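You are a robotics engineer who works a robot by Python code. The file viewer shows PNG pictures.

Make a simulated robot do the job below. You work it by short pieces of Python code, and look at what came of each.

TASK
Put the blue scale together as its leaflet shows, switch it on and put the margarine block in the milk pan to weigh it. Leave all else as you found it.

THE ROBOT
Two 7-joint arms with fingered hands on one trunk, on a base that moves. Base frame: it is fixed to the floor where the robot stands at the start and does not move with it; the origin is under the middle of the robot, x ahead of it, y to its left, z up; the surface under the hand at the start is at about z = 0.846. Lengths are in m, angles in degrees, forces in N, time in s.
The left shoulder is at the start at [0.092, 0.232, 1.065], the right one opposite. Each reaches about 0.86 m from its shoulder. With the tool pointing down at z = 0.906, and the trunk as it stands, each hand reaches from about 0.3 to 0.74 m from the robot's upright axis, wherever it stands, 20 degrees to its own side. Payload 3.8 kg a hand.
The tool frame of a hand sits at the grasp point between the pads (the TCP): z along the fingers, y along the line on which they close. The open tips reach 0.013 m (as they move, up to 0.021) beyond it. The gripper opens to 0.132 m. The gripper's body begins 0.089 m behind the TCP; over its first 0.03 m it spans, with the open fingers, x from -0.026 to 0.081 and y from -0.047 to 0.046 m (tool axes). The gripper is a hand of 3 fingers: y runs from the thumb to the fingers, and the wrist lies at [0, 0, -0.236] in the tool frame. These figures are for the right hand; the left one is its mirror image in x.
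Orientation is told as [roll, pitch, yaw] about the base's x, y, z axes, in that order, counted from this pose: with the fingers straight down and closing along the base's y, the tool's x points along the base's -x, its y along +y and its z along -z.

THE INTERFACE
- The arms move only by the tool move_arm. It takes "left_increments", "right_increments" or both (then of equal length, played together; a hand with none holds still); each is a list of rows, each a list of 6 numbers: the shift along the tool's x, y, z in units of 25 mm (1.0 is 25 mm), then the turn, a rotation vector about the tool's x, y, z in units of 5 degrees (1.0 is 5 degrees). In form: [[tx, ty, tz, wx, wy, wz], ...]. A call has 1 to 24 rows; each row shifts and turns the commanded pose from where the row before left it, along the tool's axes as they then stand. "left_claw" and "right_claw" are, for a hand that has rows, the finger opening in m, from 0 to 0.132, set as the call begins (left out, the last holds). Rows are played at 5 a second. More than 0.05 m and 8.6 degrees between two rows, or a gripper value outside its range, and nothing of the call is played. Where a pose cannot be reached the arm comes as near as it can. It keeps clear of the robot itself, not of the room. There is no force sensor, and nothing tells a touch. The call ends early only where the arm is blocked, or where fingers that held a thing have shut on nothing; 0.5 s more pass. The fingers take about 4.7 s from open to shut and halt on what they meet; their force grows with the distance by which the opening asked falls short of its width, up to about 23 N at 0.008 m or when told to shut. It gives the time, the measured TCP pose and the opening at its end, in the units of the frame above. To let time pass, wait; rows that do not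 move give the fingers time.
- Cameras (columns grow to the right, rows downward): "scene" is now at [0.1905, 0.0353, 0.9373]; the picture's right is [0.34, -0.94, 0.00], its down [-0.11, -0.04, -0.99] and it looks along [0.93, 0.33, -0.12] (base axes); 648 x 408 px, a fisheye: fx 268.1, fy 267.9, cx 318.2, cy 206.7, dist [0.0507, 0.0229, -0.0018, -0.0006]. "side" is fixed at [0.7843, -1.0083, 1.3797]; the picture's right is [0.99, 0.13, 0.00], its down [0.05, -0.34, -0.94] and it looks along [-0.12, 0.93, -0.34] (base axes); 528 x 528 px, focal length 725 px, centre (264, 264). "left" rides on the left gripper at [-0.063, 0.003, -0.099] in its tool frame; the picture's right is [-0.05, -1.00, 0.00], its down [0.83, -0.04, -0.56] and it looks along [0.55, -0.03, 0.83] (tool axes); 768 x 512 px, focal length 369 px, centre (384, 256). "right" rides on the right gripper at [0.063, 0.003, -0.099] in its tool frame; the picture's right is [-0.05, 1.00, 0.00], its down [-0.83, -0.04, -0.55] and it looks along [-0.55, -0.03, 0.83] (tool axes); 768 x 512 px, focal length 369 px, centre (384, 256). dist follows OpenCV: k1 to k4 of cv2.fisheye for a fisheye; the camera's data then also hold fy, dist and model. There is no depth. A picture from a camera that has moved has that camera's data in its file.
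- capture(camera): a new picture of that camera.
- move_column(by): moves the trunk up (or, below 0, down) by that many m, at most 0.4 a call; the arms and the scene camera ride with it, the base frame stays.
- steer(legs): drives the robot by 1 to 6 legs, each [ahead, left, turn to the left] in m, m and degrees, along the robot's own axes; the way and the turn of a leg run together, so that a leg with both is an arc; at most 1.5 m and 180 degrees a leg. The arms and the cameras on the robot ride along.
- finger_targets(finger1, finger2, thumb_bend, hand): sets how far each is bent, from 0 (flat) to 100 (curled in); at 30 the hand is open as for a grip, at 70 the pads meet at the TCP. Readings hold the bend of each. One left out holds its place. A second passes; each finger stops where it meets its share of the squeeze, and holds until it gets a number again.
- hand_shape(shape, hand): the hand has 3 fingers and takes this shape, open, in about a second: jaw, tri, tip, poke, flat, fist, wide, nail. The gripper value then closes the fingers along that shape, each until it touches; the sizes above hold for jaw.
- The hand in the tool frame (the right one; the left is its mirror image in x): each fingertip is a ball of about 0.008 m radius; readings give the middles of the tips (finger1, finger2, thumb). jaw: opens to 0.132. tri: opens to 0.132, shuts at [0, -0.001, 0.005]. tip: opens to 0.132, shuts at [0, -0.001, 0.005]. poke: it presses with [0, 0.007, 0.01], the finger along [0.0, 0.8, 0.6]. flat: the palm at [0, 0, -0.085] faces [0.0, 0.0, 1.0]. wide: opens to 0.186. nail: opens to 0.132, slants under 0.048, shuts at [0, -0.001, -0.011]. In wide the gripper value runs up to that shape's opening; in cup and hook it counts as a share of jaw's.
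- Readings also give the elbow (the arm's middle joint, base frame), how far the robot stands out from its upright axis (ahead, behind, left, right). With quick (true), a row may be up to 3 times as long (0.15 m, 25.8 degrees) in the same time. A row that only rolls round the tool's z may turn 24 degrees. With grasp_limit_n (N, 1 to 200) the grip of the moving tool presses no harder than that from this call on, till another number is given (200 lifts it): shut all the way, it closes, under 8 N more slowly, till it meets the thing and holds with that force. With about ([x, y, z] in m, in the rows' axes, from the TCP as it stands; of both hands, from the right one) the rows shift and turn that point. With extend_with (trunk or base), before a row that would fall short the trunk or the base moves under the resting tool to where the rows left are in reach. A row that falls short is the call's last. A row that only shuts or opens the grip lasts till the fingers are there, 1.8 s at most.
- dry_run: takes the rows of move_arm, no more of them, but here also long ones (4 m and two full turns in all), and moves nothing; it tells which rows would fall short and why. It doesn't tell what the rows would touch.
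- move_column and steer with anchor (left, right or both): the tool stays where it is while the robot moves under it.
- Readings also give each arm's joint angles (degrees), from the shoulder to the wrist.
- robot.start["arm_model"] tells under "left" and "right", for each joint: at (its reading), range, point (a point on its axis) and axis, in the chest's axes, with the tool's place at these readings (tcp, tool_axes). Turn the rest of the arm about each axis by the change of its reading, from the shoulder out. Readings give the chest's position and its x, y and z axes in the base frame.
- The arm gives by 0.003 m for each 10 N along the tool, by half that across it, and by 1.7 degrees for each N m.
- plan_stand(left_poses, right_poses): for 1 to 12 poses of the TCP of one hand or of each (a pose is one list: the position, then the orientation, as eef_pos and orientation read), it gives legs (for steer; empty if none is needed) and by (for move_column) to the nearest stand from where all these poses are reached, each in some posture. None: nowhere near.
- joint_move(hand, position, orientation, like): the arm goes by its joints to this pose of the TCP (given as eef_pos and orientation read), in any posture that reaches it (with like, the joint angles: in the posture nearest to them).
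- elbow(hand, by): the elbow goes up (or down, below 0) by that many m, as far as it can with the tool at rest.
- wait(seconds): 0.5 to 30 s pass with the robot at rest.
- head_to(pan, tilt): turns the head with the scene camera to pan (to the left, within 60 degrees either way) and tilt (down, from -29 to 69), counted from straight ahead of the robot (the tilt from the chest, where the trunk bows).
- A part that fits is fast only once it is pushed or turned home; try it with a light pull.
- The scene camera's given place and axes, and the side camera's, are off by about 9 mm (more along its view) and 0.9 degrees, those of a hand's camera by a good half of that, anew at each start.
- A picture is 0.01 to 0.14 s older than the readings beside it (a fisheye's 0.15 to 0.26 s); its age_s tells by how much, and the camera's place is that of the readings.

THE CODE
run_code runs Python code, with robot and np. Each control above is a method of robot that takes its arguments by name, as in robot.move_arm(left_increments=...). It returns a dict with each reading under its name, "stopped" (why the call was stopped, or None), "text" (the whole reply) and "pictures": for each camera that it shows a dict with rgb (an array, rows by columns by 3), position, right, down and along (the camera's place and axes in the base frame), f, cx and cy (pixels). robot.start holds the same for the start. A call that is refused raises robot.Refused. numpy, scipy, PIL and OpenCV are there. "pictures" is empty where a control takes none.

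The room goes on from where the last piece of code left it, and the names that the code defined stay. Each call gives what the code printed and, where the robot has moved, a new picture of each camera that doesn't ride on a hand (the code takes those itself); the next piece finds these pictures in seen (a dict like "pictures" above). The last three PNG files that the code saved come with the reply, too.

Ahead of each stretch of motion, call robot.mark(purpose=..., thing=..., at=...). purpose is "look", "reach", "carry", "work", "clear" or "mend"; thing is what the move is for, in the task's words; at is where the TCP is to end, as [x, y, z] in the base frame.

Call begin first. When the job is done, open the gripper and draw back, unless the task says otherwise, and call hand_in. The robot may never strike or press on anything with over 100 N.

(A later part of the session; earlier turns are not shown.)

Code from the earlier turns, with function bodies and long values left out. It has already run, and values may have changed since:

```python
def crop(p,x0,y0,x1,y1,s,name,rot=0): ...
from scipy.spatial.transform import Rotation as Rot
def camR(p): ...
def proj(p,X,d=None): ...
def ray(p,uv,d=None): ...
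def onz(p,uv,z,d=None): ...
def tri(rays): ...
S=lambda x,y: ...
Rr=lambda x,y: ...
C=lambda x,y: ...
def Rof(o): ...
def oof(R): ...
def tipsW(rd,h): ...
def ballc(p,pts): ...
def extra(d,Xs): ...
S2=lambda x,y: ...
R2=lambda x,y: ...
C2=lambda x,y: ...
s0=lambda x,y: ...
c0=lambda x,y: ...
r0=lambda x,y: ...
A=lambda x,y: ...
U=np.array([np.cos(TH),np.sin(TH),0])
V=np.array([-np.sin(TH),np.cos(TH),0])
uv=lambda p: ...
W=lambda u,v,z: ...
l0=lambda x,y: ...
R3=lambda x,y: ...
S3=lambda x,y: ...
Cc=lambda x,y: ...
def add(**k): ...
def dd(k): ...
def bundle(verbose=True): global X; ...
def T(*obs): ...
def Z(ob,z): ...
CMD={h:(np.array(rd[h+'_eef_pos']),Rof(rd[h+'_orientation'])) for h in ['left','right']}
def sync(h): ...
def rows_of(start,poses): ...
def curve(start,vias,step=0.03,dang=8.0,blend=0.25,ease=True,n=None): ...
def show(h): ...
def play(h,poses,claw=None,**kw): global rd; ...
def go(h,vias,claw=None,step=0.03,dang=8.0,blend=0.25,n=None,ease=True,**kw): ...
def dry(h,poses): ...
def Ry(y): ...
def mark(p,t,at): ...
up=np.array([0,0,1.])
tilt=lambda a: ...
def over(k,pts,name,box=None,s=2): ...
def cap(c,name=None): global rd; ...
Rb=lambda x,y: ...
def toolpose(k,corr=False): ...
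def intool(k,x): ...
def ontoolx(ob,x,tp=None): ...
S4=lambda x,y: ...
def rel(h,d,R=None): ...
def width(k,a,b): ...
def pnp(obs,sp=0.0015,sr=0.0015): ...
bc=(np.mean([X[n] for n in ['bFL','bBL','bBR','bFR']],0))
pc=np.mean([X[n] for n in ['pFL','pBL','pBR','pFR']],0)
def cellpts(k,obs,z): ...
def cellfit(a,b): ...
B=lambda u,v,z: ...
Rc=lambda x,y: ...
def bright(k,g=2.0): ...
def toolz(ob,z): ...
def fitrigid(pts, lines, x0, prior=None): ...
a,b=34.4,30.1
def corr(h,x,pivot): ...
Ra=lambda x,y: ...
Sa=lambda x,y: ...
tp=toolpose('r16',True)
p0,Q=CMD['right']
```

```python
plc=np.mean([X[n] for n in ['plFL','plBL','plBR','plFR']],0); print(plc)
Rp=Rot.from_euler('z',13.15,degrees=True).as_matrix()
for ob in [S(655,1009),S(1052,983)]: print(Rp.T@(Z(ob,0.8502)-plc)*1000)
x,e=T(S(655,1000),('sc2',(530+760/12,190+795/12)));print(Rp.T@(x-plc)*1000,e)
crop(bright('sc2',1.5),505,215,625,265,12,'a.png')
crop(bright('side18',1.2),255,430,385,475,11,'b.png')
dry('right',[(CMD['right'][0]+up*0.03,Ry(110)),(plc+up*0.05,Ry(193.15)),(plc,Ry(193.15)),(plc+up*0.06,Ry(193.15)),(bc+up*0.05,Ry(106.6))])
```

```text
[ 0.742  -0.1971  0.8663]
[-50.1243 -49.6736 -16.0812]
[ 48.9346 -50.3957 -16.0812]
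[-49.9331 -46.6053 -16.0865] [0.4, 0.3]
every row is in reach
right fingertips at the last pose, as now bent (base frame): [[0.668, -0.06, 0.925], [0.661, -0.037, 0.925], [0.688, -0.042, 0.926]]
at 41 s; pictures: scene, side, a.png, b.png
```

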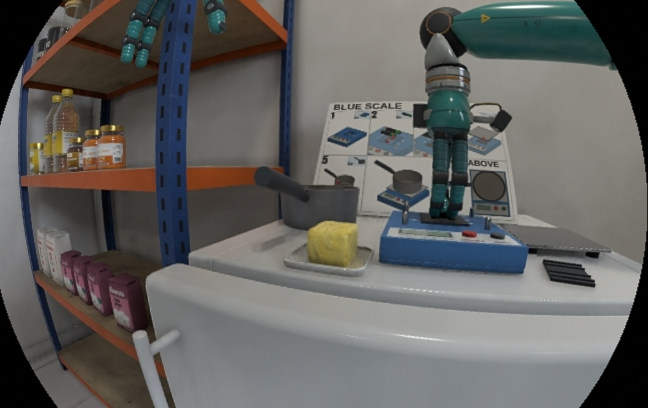

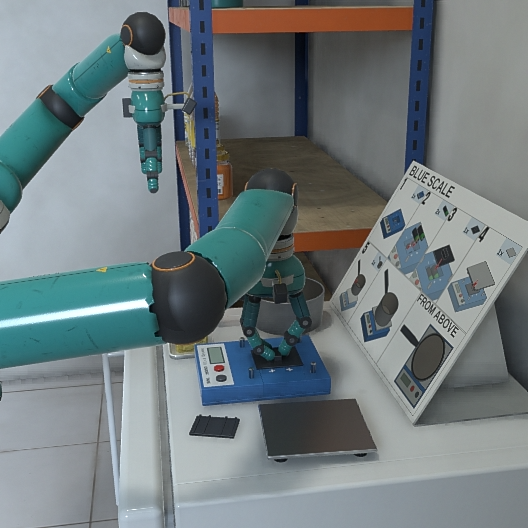

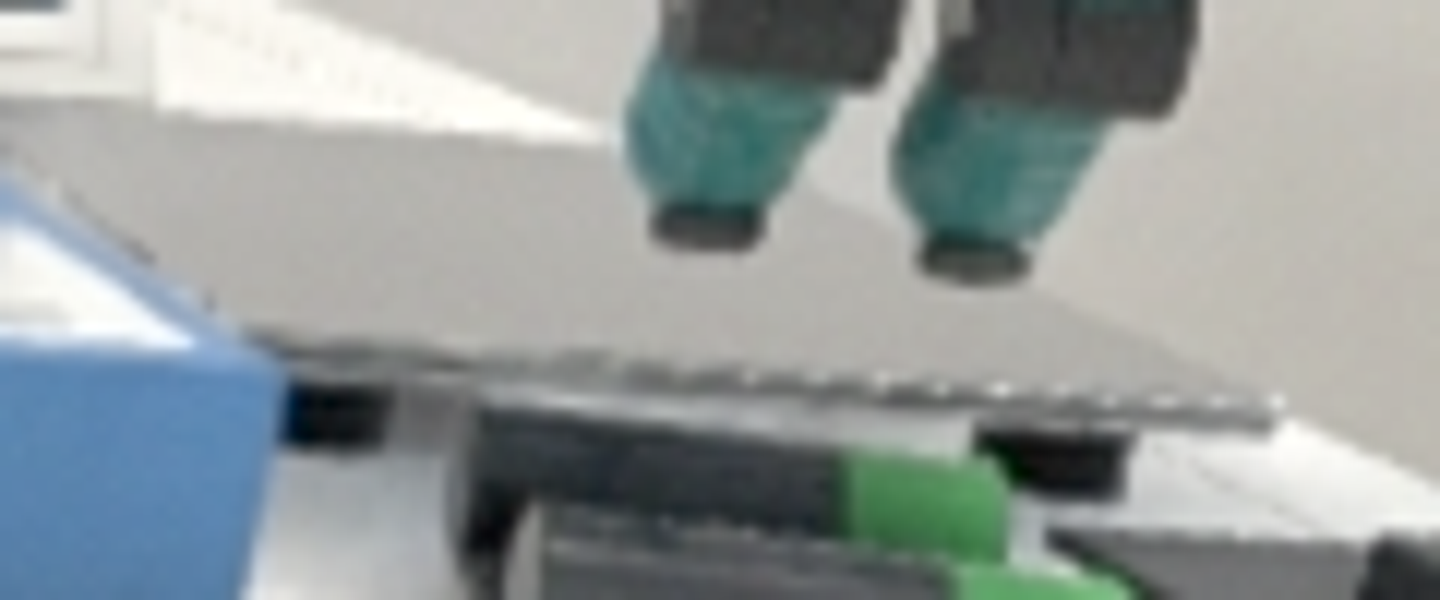

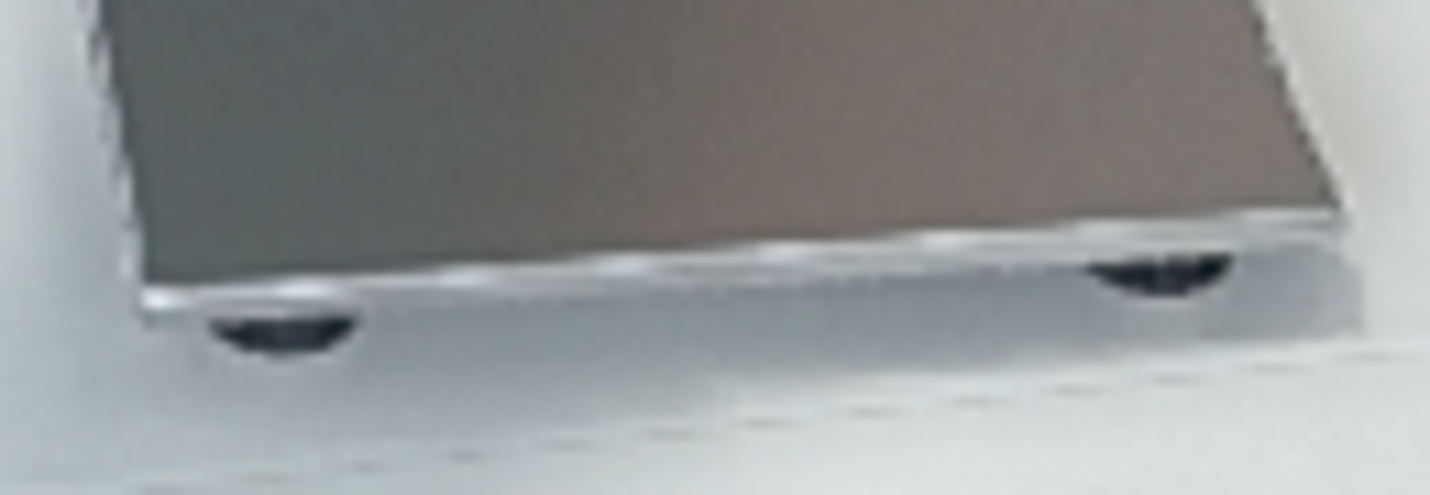

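```python
p0,Q=CMD['right']
mark('clear','battery cover',p0+up*0.03)
play('right',[(p0-up*0.0012,Q)],claw=0.018,grasp_limit_n=200)
mark('reach','weighing platform',plc+up*0.001)
off=np.array([-0.0005,0.001,0.0])
go('right',[(p0+up*0.036+np.array([0.004,-0.008,0]),Ry(112)),(plc+off+np.array([-0.004,0.012,0.06]),Ry(188)),(plc+off+up*0.035,Ry(193.15))],step=0.014,dang=7,blend=0.3,claw=0.132)
cap('right','r19');cap('side','side19')
over('r19',[X[n] for n in ['plBL','plBR','plFR','plFL','red','pFR','pBR']],'a.png')
crop(bright('side19',1.3),225,310,400,480,7,'b.png')
```

```text
t 42.2 stopped None | pos [0.6747, -0.0441, 0.8965] [-1.2, -1.1, 107.0] cmd [ 0.6729 -0.0416  0.8972] [ -1.5  -1.  106.7] open 0.0138 jaw [66.0, 66.0, 66.0]
   tips [[0.0117, 0.0135, 0.0045], [-0.0125, 0.0149, 0.0052], [-0.0001, -0.0174, 0.0048]] q [120.7, 39.7, -70.6, 80.2, -85.5, 95.2, 67.3] elbow [0.6089, -0.3392, 1.095]
t 46.1 stopped None | pos [0.7416, -0.1991, 0.9018] [-0.4, -0.1, -166.8] cmd [ 0.7415 -0.1961  0.9013] [   0.     0.  -166.8] open 0.1314 jaw [30.0, 29.0, 30.0]
   tips [[0.0118, 0.0739, 0.0052], [-0.012, 0.074, 0.0063], [0.0001, -0.0752, 0.0042]] q [112.5, 60.0, -64.7, 86.1, -85.7, 99.3, -34.4] elbow [0.6062, -0.4614, 1.0853]
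at 46 s; pictures: scene, side, a.png, b.png
```

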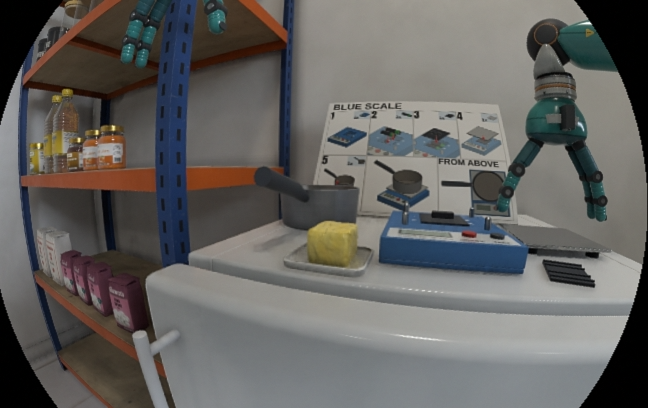

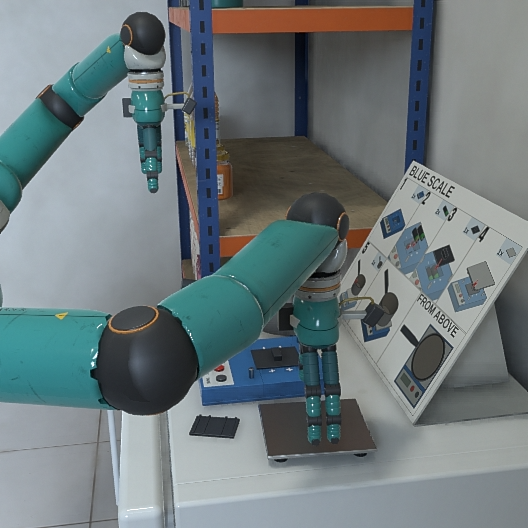

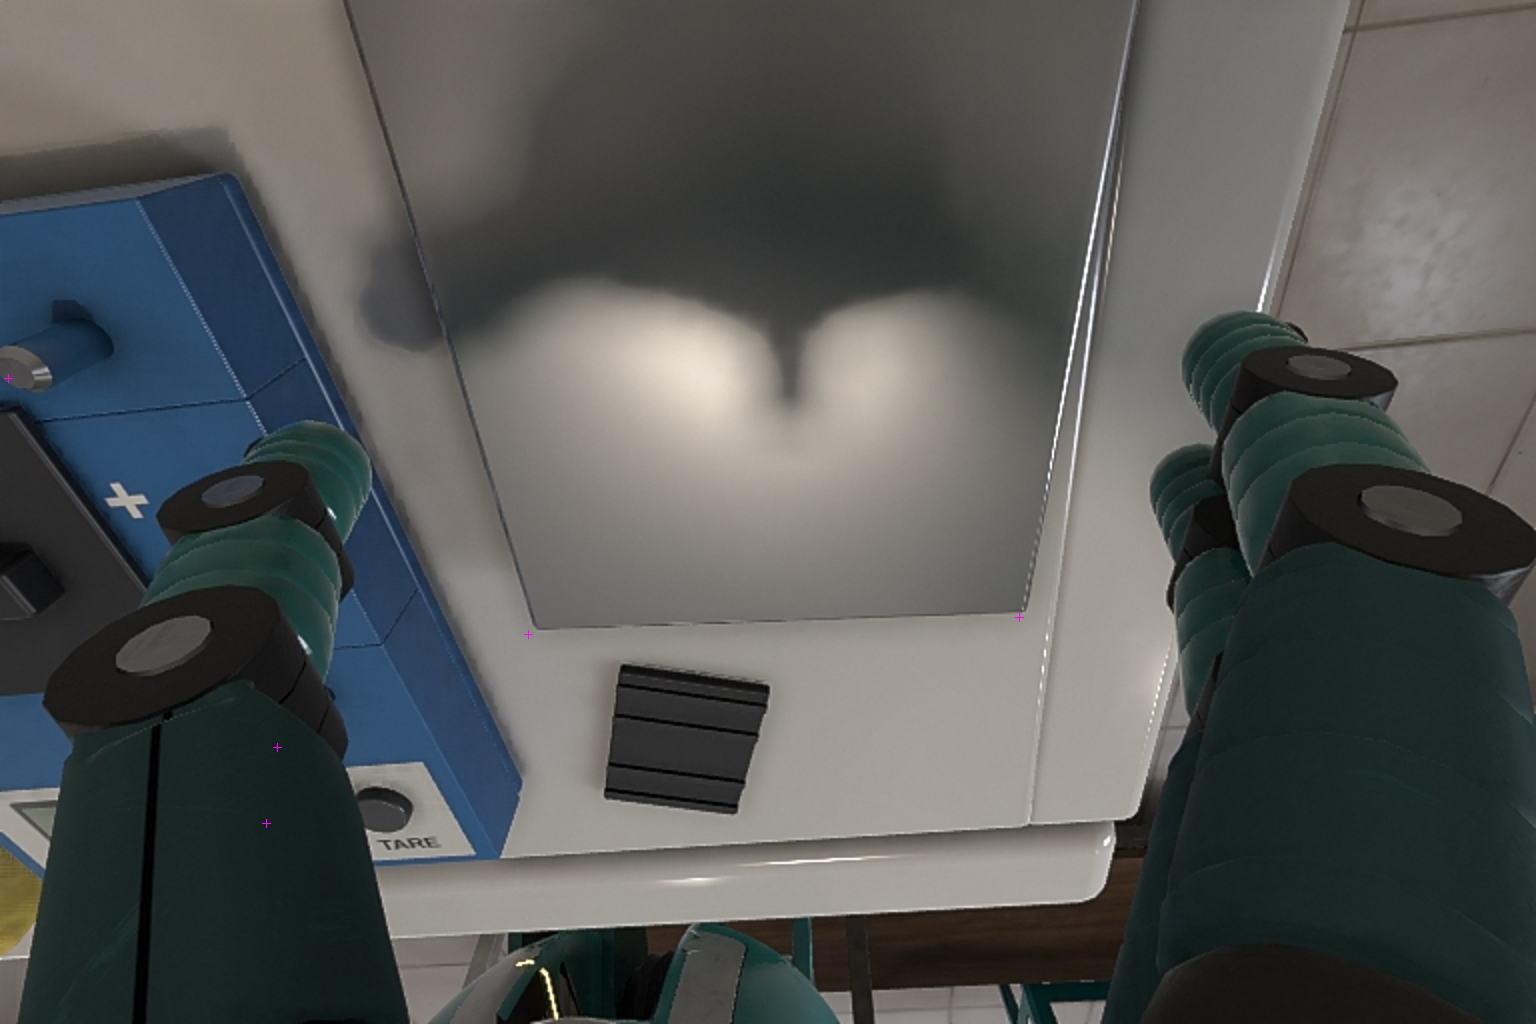

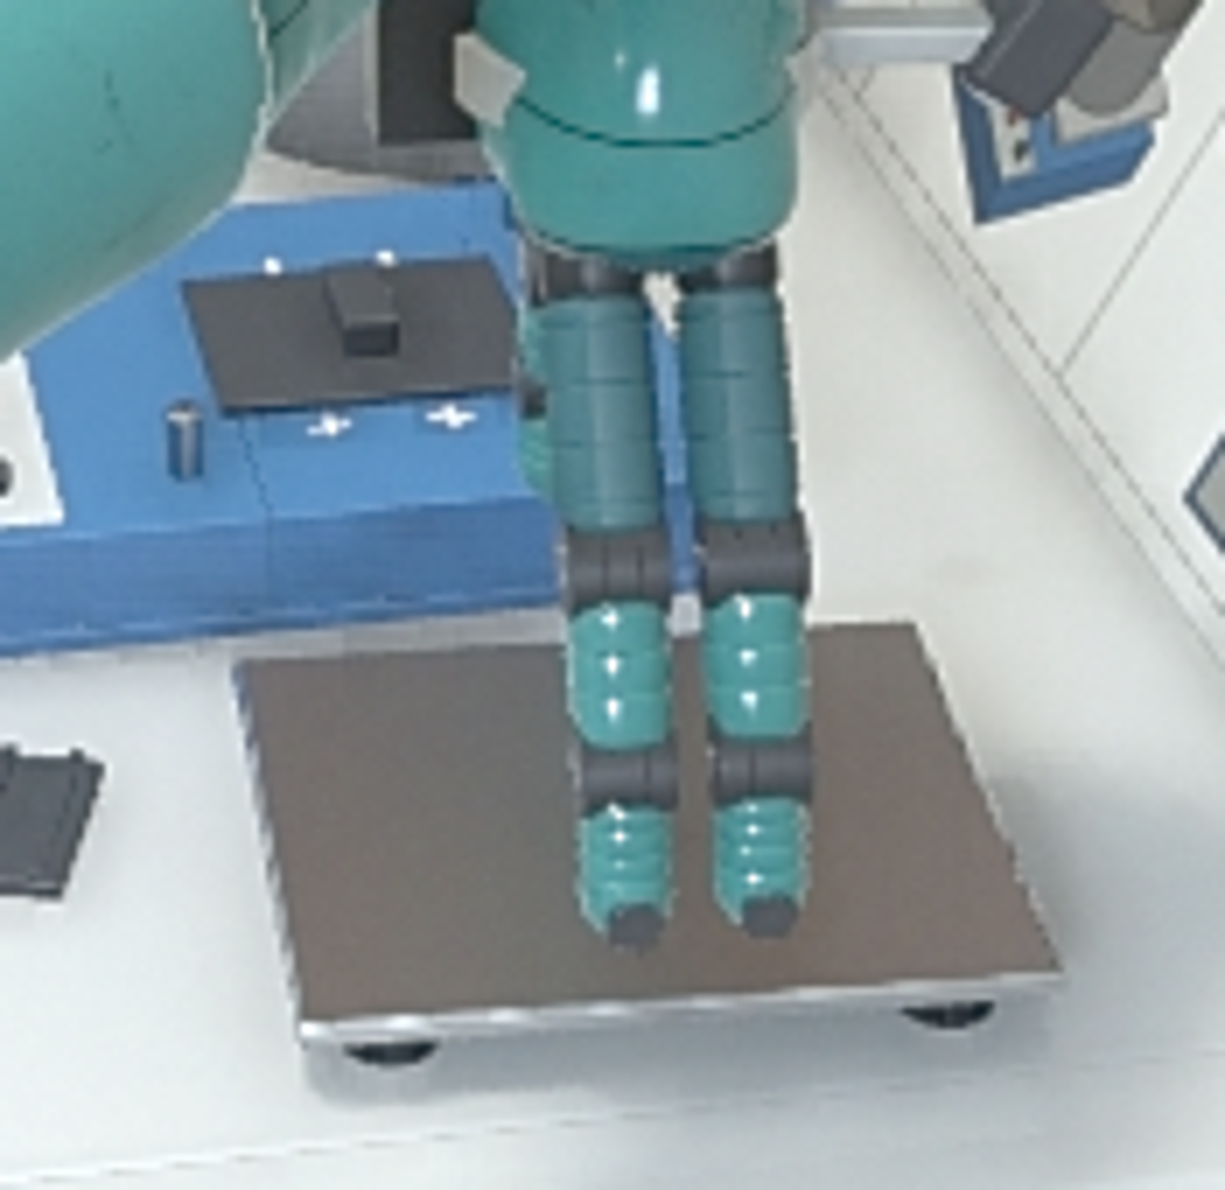

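```python
Ra=lambda x,y:('r19',(x/2,y/2))
pnp([('plFL',Ra(536,630)),('plFR',Ra(1027,611)),('pBR',Ra(17,375)),('sBR',Ra(137,198)),('plus2',Ra(127,500)),('sFR',Ra(501,859)),(B(30.6,-71.6,0),Ra(248,399)),(B(-30.6,-71.6,0),Ra(384,645))])
print(intool('r19',plc)*1000,toolpose('r19',True)[0]-CMD['right'][0])
for ob in [Ra(536,630),Ra(1027,611),Ra(346,0),Ra(1138,0)]: print(intool('r19',Z(ob,plc[2]))*1000)
```

```text
r19 [-1.9849  1.2341  0.3621] [-0.0416 -0.0029  0.0913] [0.3 0.7 1.9 0.9 0.5 0.4 1.4 1.2]
[ 2.0082  0.2757 35.7547] [-0.0015 -0.0013  0.0008]
[-64.9952 -60.8969  35.9635]
[-64.3127  60.9237  35.6195]
[ 65.3013 -60.4111  35.8917]
[58.65   60.7672 35.5535]
at 46 s; pictures: none, as the robot has not moved
```

```python
play('right',[rel('right',d) for d in [[0.8,0.3,6],[2,0.6,18],[2,0.6,30],[2,0.6,35.2]]])
play('right',[CMD['right']],claw=0.105)
mark('carry','weighing platform',bc+up*0.018)
p0,Q=CMD['right']
play('right',[(p0+up*z,Q) for z in [0.003,0.009,0.017]])
cap('right','r20');cap('side','side20');cap('scene','sc20')
over('r20',[],'a.png')
crop(bright('side20',1.3),240,370,400,480,8,'b.png')
crop(bright('sc20',1.3),480,190,640,280,8,'c.png')
```

```text
t 47.4 stopped None | pos [0.7455, -0.1979, 0.8663] [-0.3, -0.1, -166.9] cmd [ 0.7436 -0.1963  0.8661] [   0.     0.  -166.8] open 0.1314 jaw [30.0, 29.0, 30.0]
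   tips [[0.0118, 0.0739, 0.0052], [-0.012, 0.074, 0.0063], [0.0001, -0.0752, 0.0042]] q [109.2, 59.6, -65.7, 86.7, -87.9, 95.9, -34.5] elbow [0.6084, -0.4618, 1.0703]
t 48.4 stopped None | pos [0.7455, -0.1977, 0.8667] [-0.5, -0.1, -167.0] cmd [ 0.7436 -0.1963  0.8661] [   0.     0.  -166.8] open 0.1233 jaw [34.0, 34.0, 33.0]
   tips [[0.0123, 0.0682, 0.0059], [-0.0121, 0.0679, 0.0057], [-0.0001, -0.0691, 0.0057]] q [109.1, 59.6, -65.6, 86.7, -87.9, 95.8, -34.5] elbow [0.609, -0.4649, 1.0718]
t 49.5 stopped None | pos [0.7445, -0.1984, 0.8817] [-0.2, -0.1, -167.0] cmd [ 0.7436 -0.1963  0.8831] [   0.     0.  -166.8] open 0.1231 jaw [34.0, 34.0, 34.0]
   tips [[0.0123, 0.0682, 0.0059], [-0.0121, 0.0679, 0.0057], [0.0003, -0.067, 0.0052]] q [110.6, 59.7, -65.1, 86.2, -87.0, 97.5, -34.6] elbow [0.6111, -0.4635, 1.0758]
at 49 s; pictures: scene, side, a.png, b.png, c.png
```

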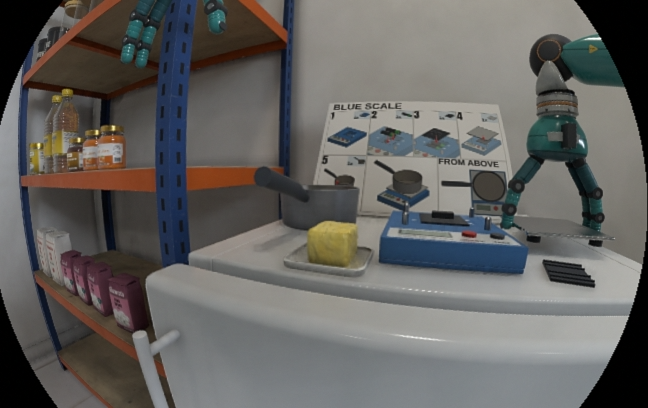

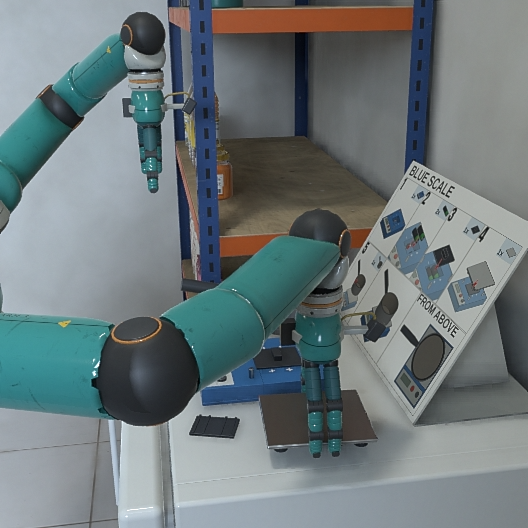

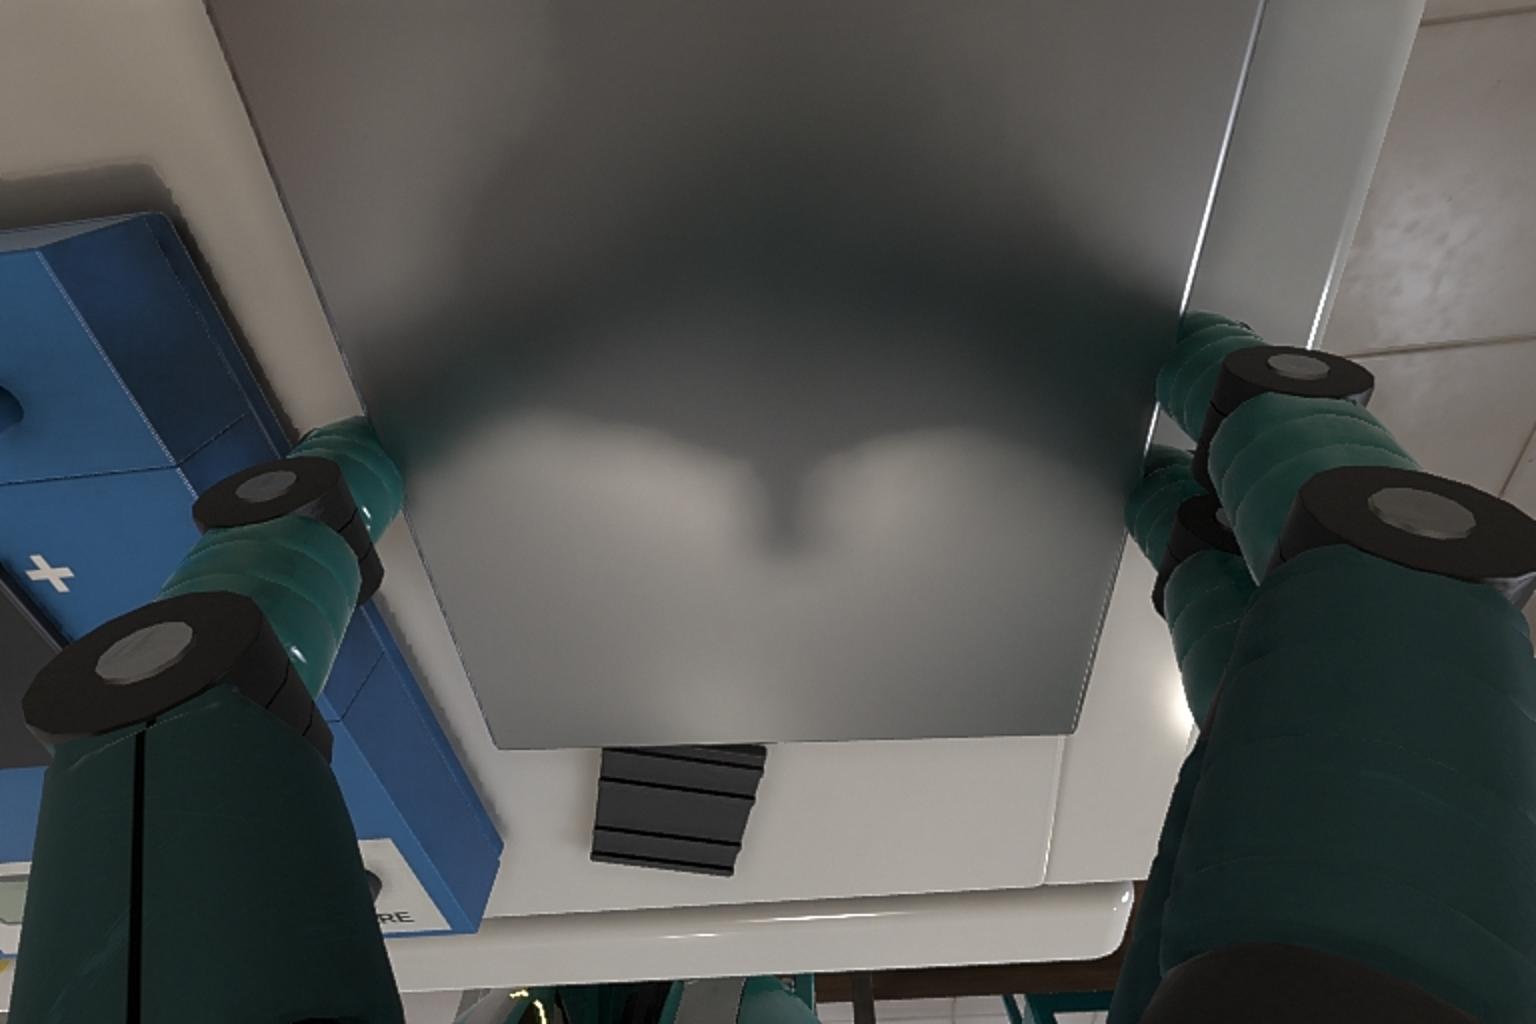

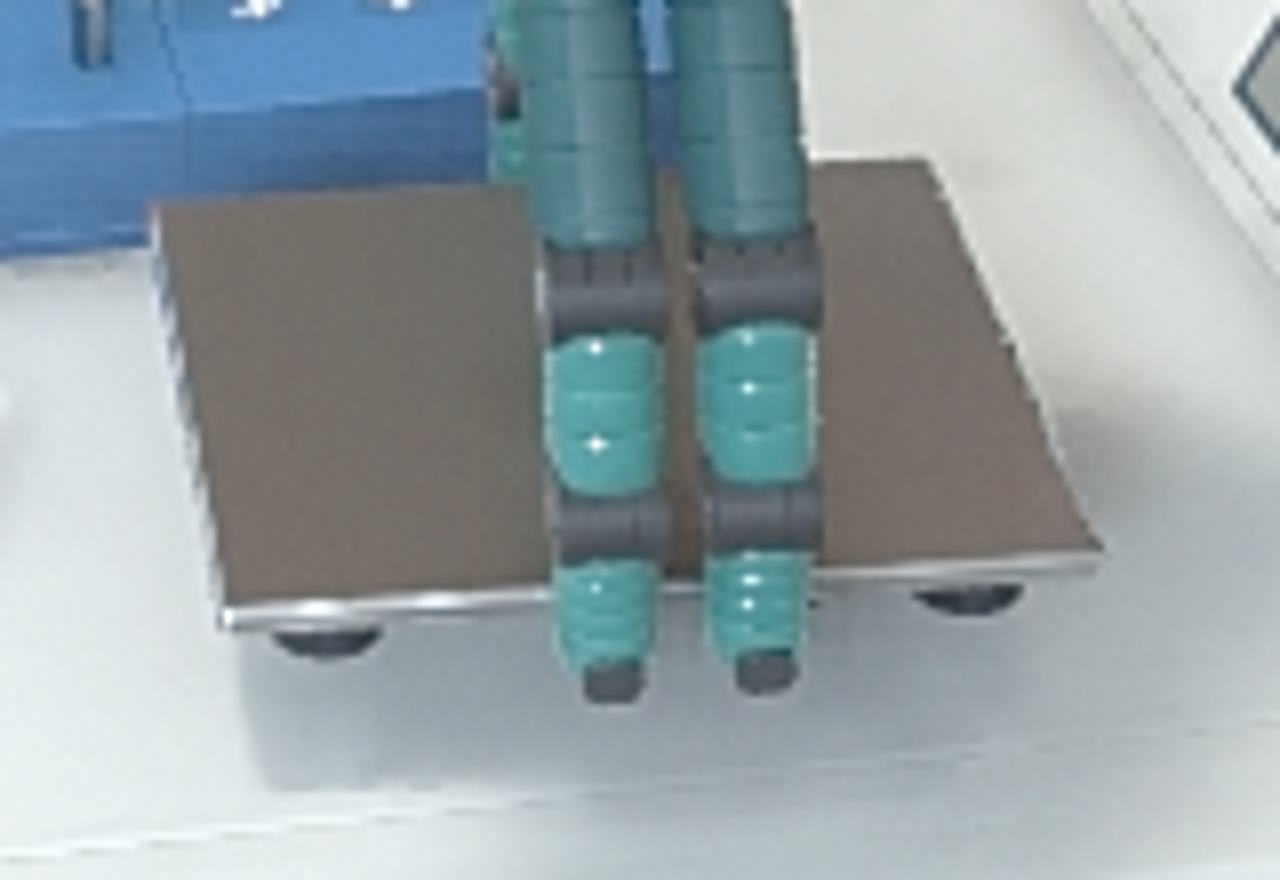

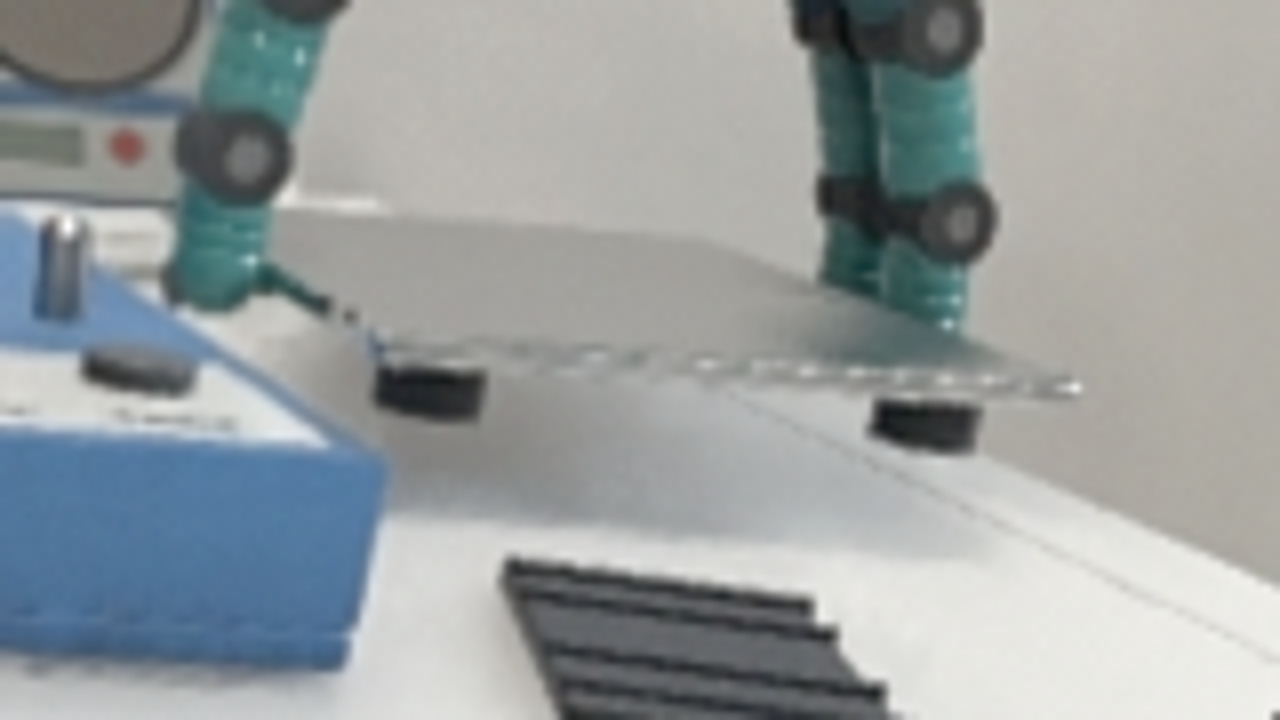

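```python
Ra=lambda x,y:('r20',(x/2,y/2))
print([toolz(o,1.0) for o in [Ra(497,750),Ra(1076,733),Ra(204,0),Ra(1267,0)]])
p0,Q0=CMD['right']; Q=Ry(106.6); tgt=np.array([pc[0],pc[1],0.9145])+np.array([-0.0008,0.0012,0])
go('right',[(p0+np.array([0,0.004,0.046]),Ry(190)),(tgt+np.array([0.002,-0.006,0.016]),Ry(109)),(tgt,Q)],step=0.022,dang=7.5,blend=0.2)
cap('right','r21');cap('side','side21');cap('scene','sc21')
over('r21',[],'a.png')
crop(bright('side21',1.2),190,290,350,410,9,'b.png')
crop(bright('sc21',1.3),370,170,540,280,8,'c.png')
```

```text
[array([-67.2196, -60.3371,   1.    ]), array([-67.4251,  61.6467,   1.    ]), array([ 64.5815, -60.1641,   1.    ]), array([57.9129, 61.4522,  1.    ])]
t 53.3 stopped None | pos [0.6752, -0.0433, 0.9137] [0.2, -0.1, 106.7] cmd [ 0.6739 -0.0427  0.9145] [  0.    0.  106.6] open 0.1225 jaw [34.0, 34.0, 34.0]
   tips [[0.0123, 0.0682, 0.0059], [-0.0121, 0.0679, 0.0057], [-0.0005, -0.0682, 0.0057]] q [122.4, 38.4, -69.7, 76.9, -84.2, 98.6, 66.1] elbow [0.6112, -0.3315, 1.1047]
at 53 s; pictures: scene, side, a.png, b.png, c.png
```

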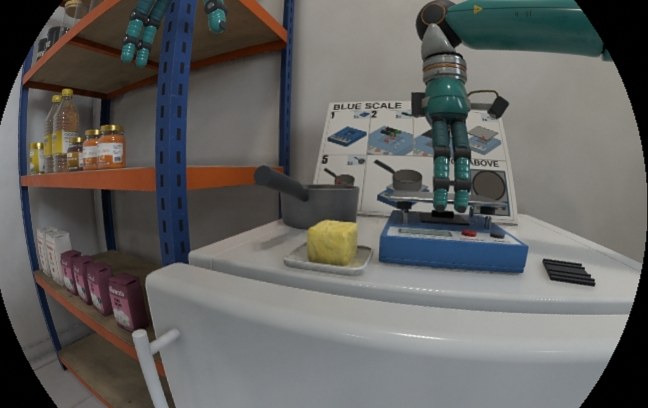

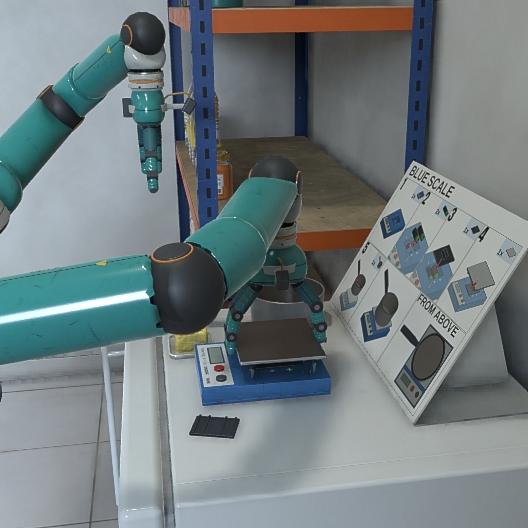

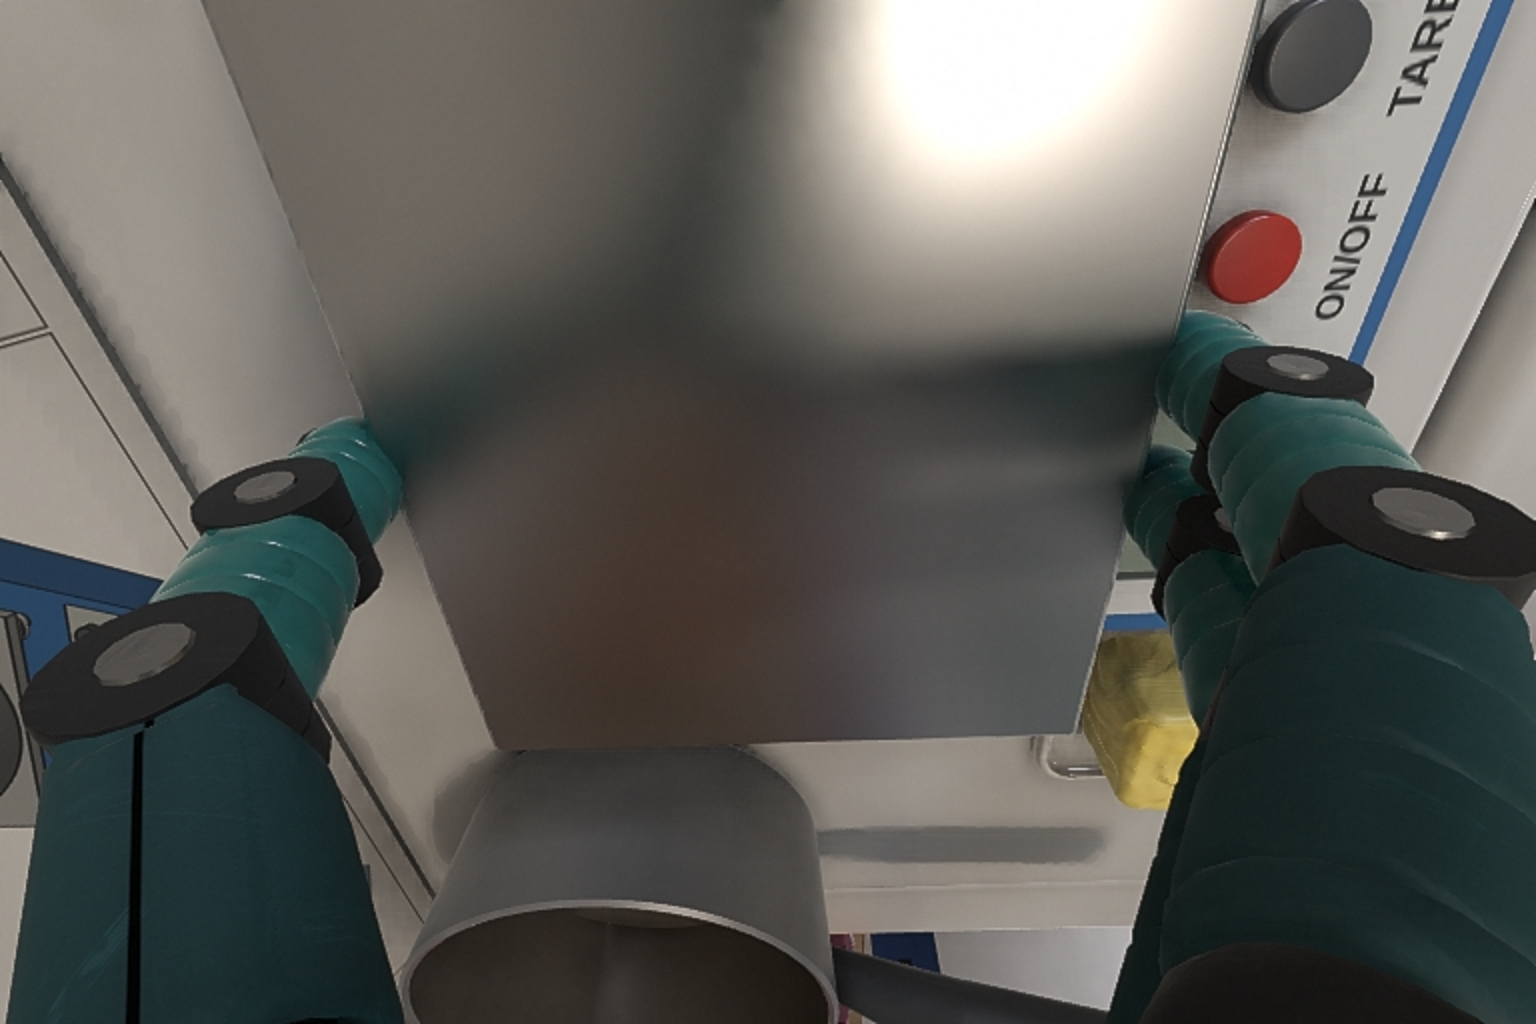

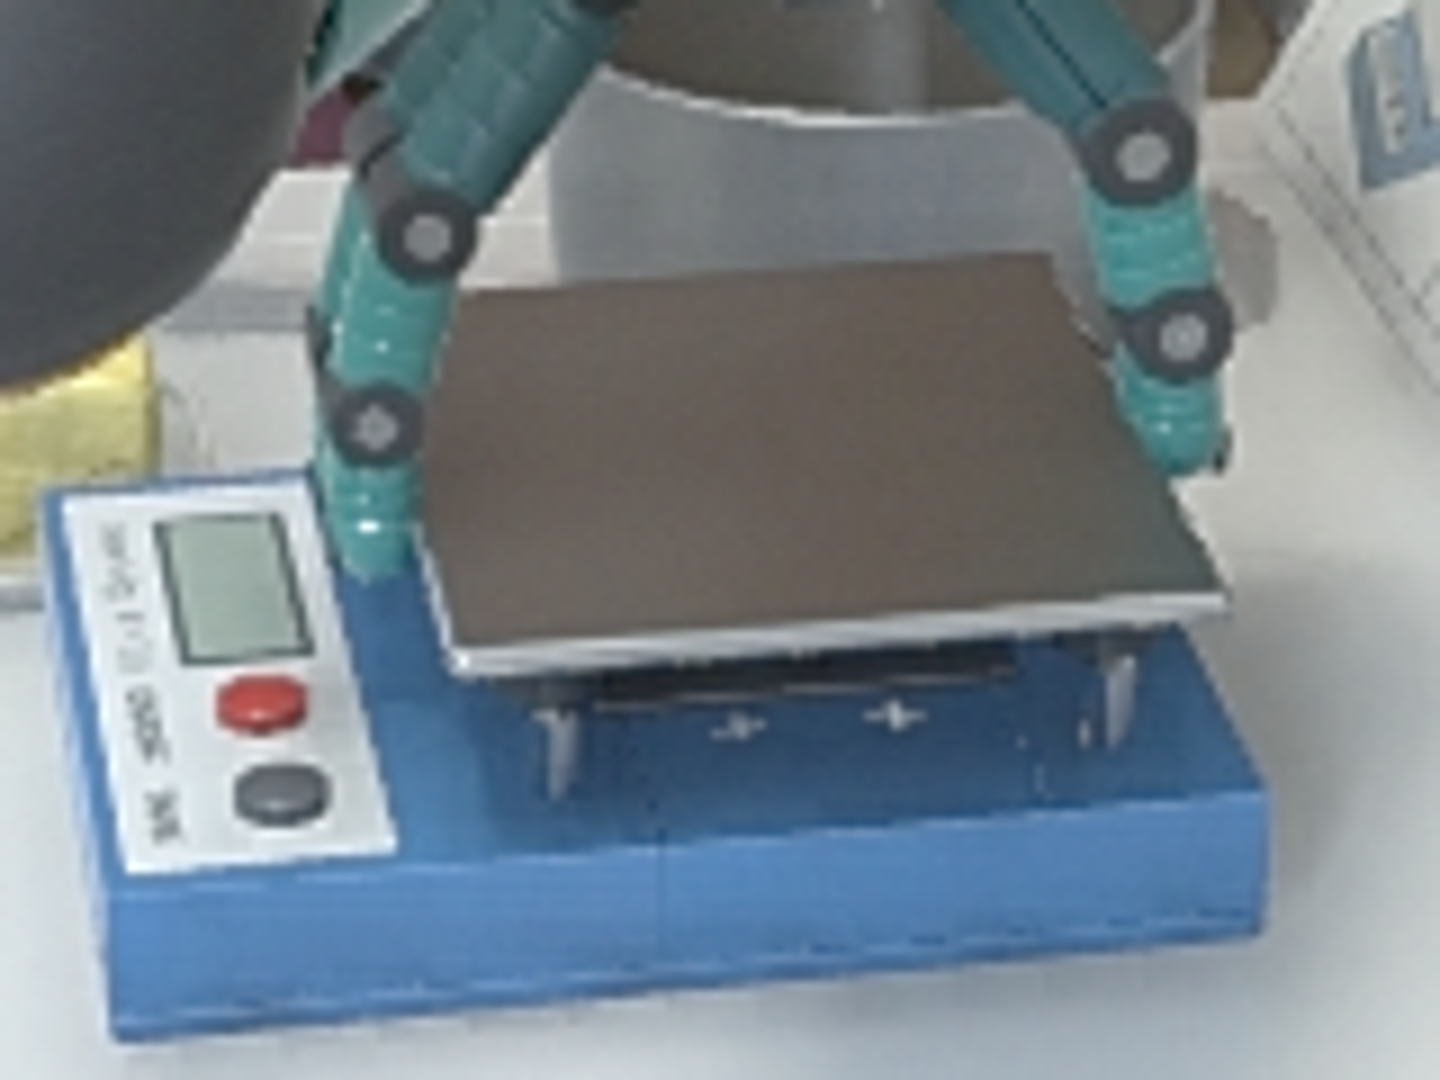

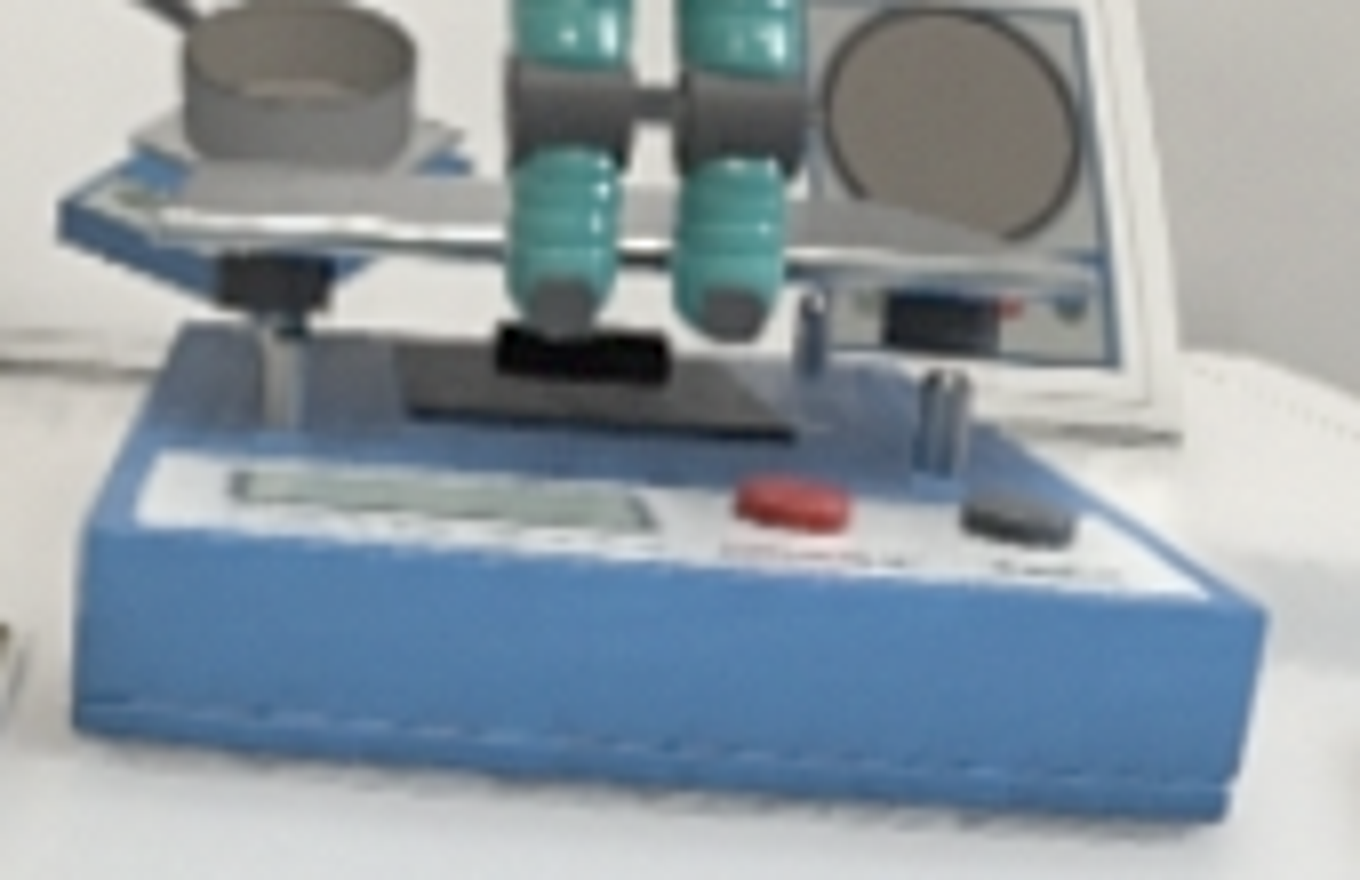

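```python
Ra=lambda x,y:('r21',(x/2,y/2)); Sa=lambda x,y:('side21',(190+x/9,290+y/9)); Ca=lambda x,y:('sc21',(370+x/8,170+y/8))
pnp([('red',Ra(1255.5,258.5)),('tare',Ra(1319,55)),(B(-88,71.8,0),Ra(1135,630))][:2])
pnp([('red',Ca(792,498)),('tare',Ca(1019,514)),('sFR',Ca(1268,608)),('sFL',Ca(80,534)),('sBL',Ca(184,321)),('pFR',Ca(946,369)),('pFL',Ca(280,325)),('pBR',Ca(814,291)),(B(-44.8,-49.9,0),Ca(940,476)),(B(-44.8,50.2,0),Ca(277,428))])
a,b=60.9,66.8
pts_side=[([-a,-b,0],Sa(448,652)),([a,-b,0],Sa(1229,594)),([a,b,0],Sa(1050,252))]
pts_sc=[([-44.8,-50,-8.5],Ca(942,320)),([-44.8,50,-8.5],Ca(276,280))]
pts_r=[([a,b,0],Ra(496,750)),([-a,b,0],Ra(1076,733))]
ln=[([a,b,0],[a,-b,0],Ra(201,0)),([-a,b,0],[-a,-b,0],Ra(1266,0))]
x0=np.array([0,0,32.,0,0,0])
fitrigid(pts_side+pts_sc,[],x0); fitrigid(pts_r,ln,x0)
xp=fitrigid(pts_side+pts_sc+pts_r,ln,x0)
print(uv(pc-bc)*1000)
acc=np.mean([cap('side')['rgb'].astype(float) for i in range(6)],0)
crop({'rgb':(np.clip(acc/255*2.2,0,1)**0.8*255).astype(np.uint8)},235,350,330,385,15,'a.png')
acc=np.mean([cap('scene')['rgb'].astype(float) for i in range(6)],0)
crop({'rgb':(np.clip(acc/255*1.5,0,1)**0.8*255).astype(np.uint8)},385,190,510,235,12,'b.png')
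```

```text
r21 [0.3408 1.5389 0.1515] [-0.0168  0.0064  0.002 ] [0.3 0.2]
sc21 [ 0.5448 -0.4983 -0.2555] [-0.0022  0.0286  0.03  ] [0.1 0.2 0.2 0.7 0.2 0.6 0.6 0.7 0.6 0.3]
[-0.6255  1.9127 31.4804 -0.5981 -0.3626 -0.489 ] 0.8763243662956484
[-0.0029  1.8119 33.2494  0.1543  0.37    0.2603] 0.06166291696280598
[-0.1937  2.187  32.9296  0.0178 -0.0018  0.1563] 2.032785118866059
[ 0.1657  0.2501 14.5946]
at 53 s; pictures: a.png, b.png
```

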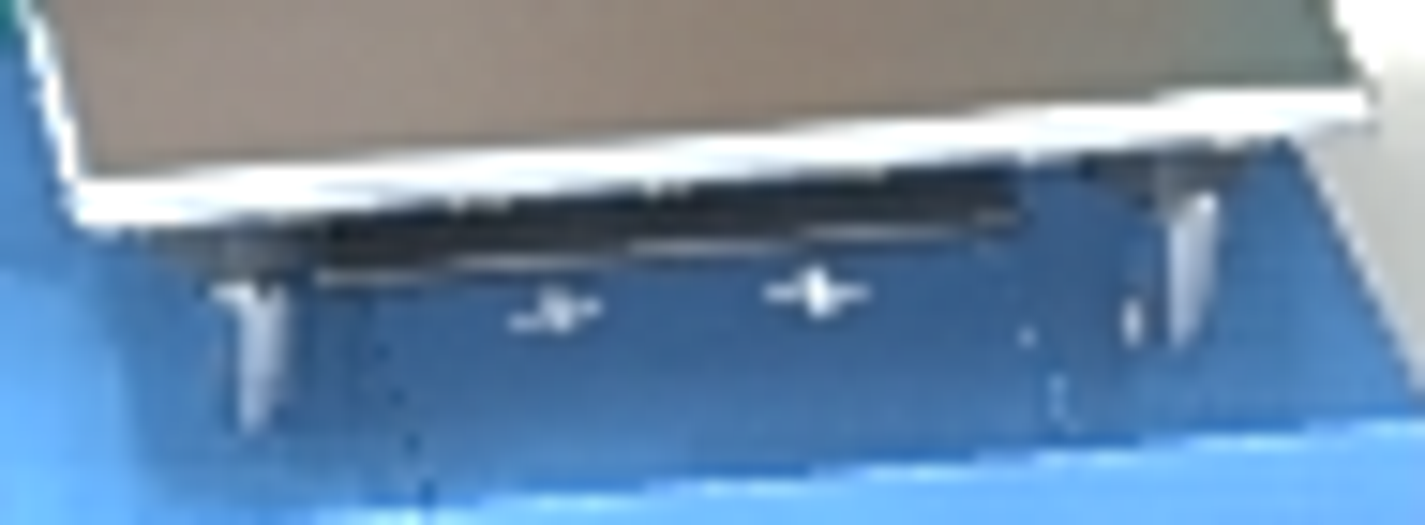

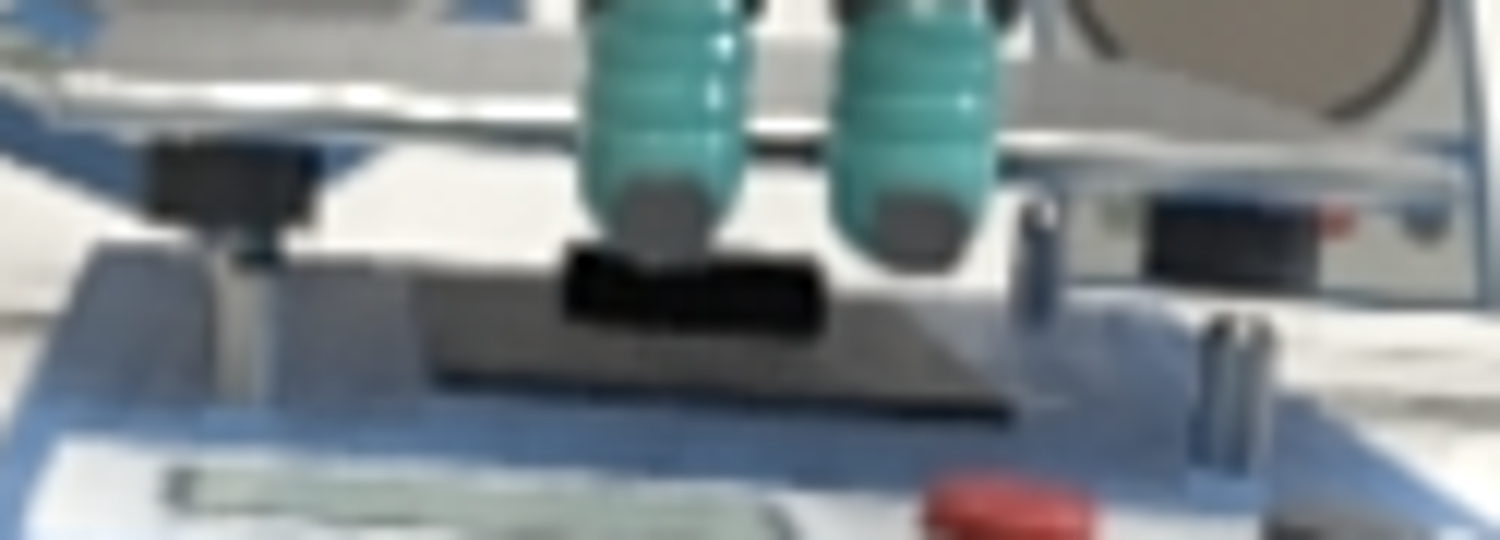

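```python
p0,Q=CMD['right']; p1=p0+U*0.0004-V*0.0016
play('right',[(p1-up*z,Q) for z in [0.0015,0.004,0.008,0.0115,0.0135]])
cap('right','r22');cap('side','side22');cap('scene','sc22')
over('r22',[],'a.png')
crop(bright('side22',1.2),190,290,350,410,9,'b.png')
crop(bright('sc22',1.3),370,170,540,280,8,'c.png')
```

```text
t 54.7 stopped None | pos [0.6762, -0.0465, 0.9009] [0.1, -0.2, 106.7] cmd [ 0.6748 -0.0441  0.901 ] [  0.    0.  106.6] open 0.1224 jaw [34.0, 34.0, 34.0]
   tips [[0.0123, 0.0682, 0.0059], [-0.0121, 0.0679, 0.0057], [-0.0005, -0.0682, 0.0057]] q [121.1, 38.8, -70.1, 77.8, -85.0, 97.4, 66.2] elbow [0.6132, -0.3373, 1.0954]
at 55 s; pictures: scene, side, a.png, b.png, c.png
```

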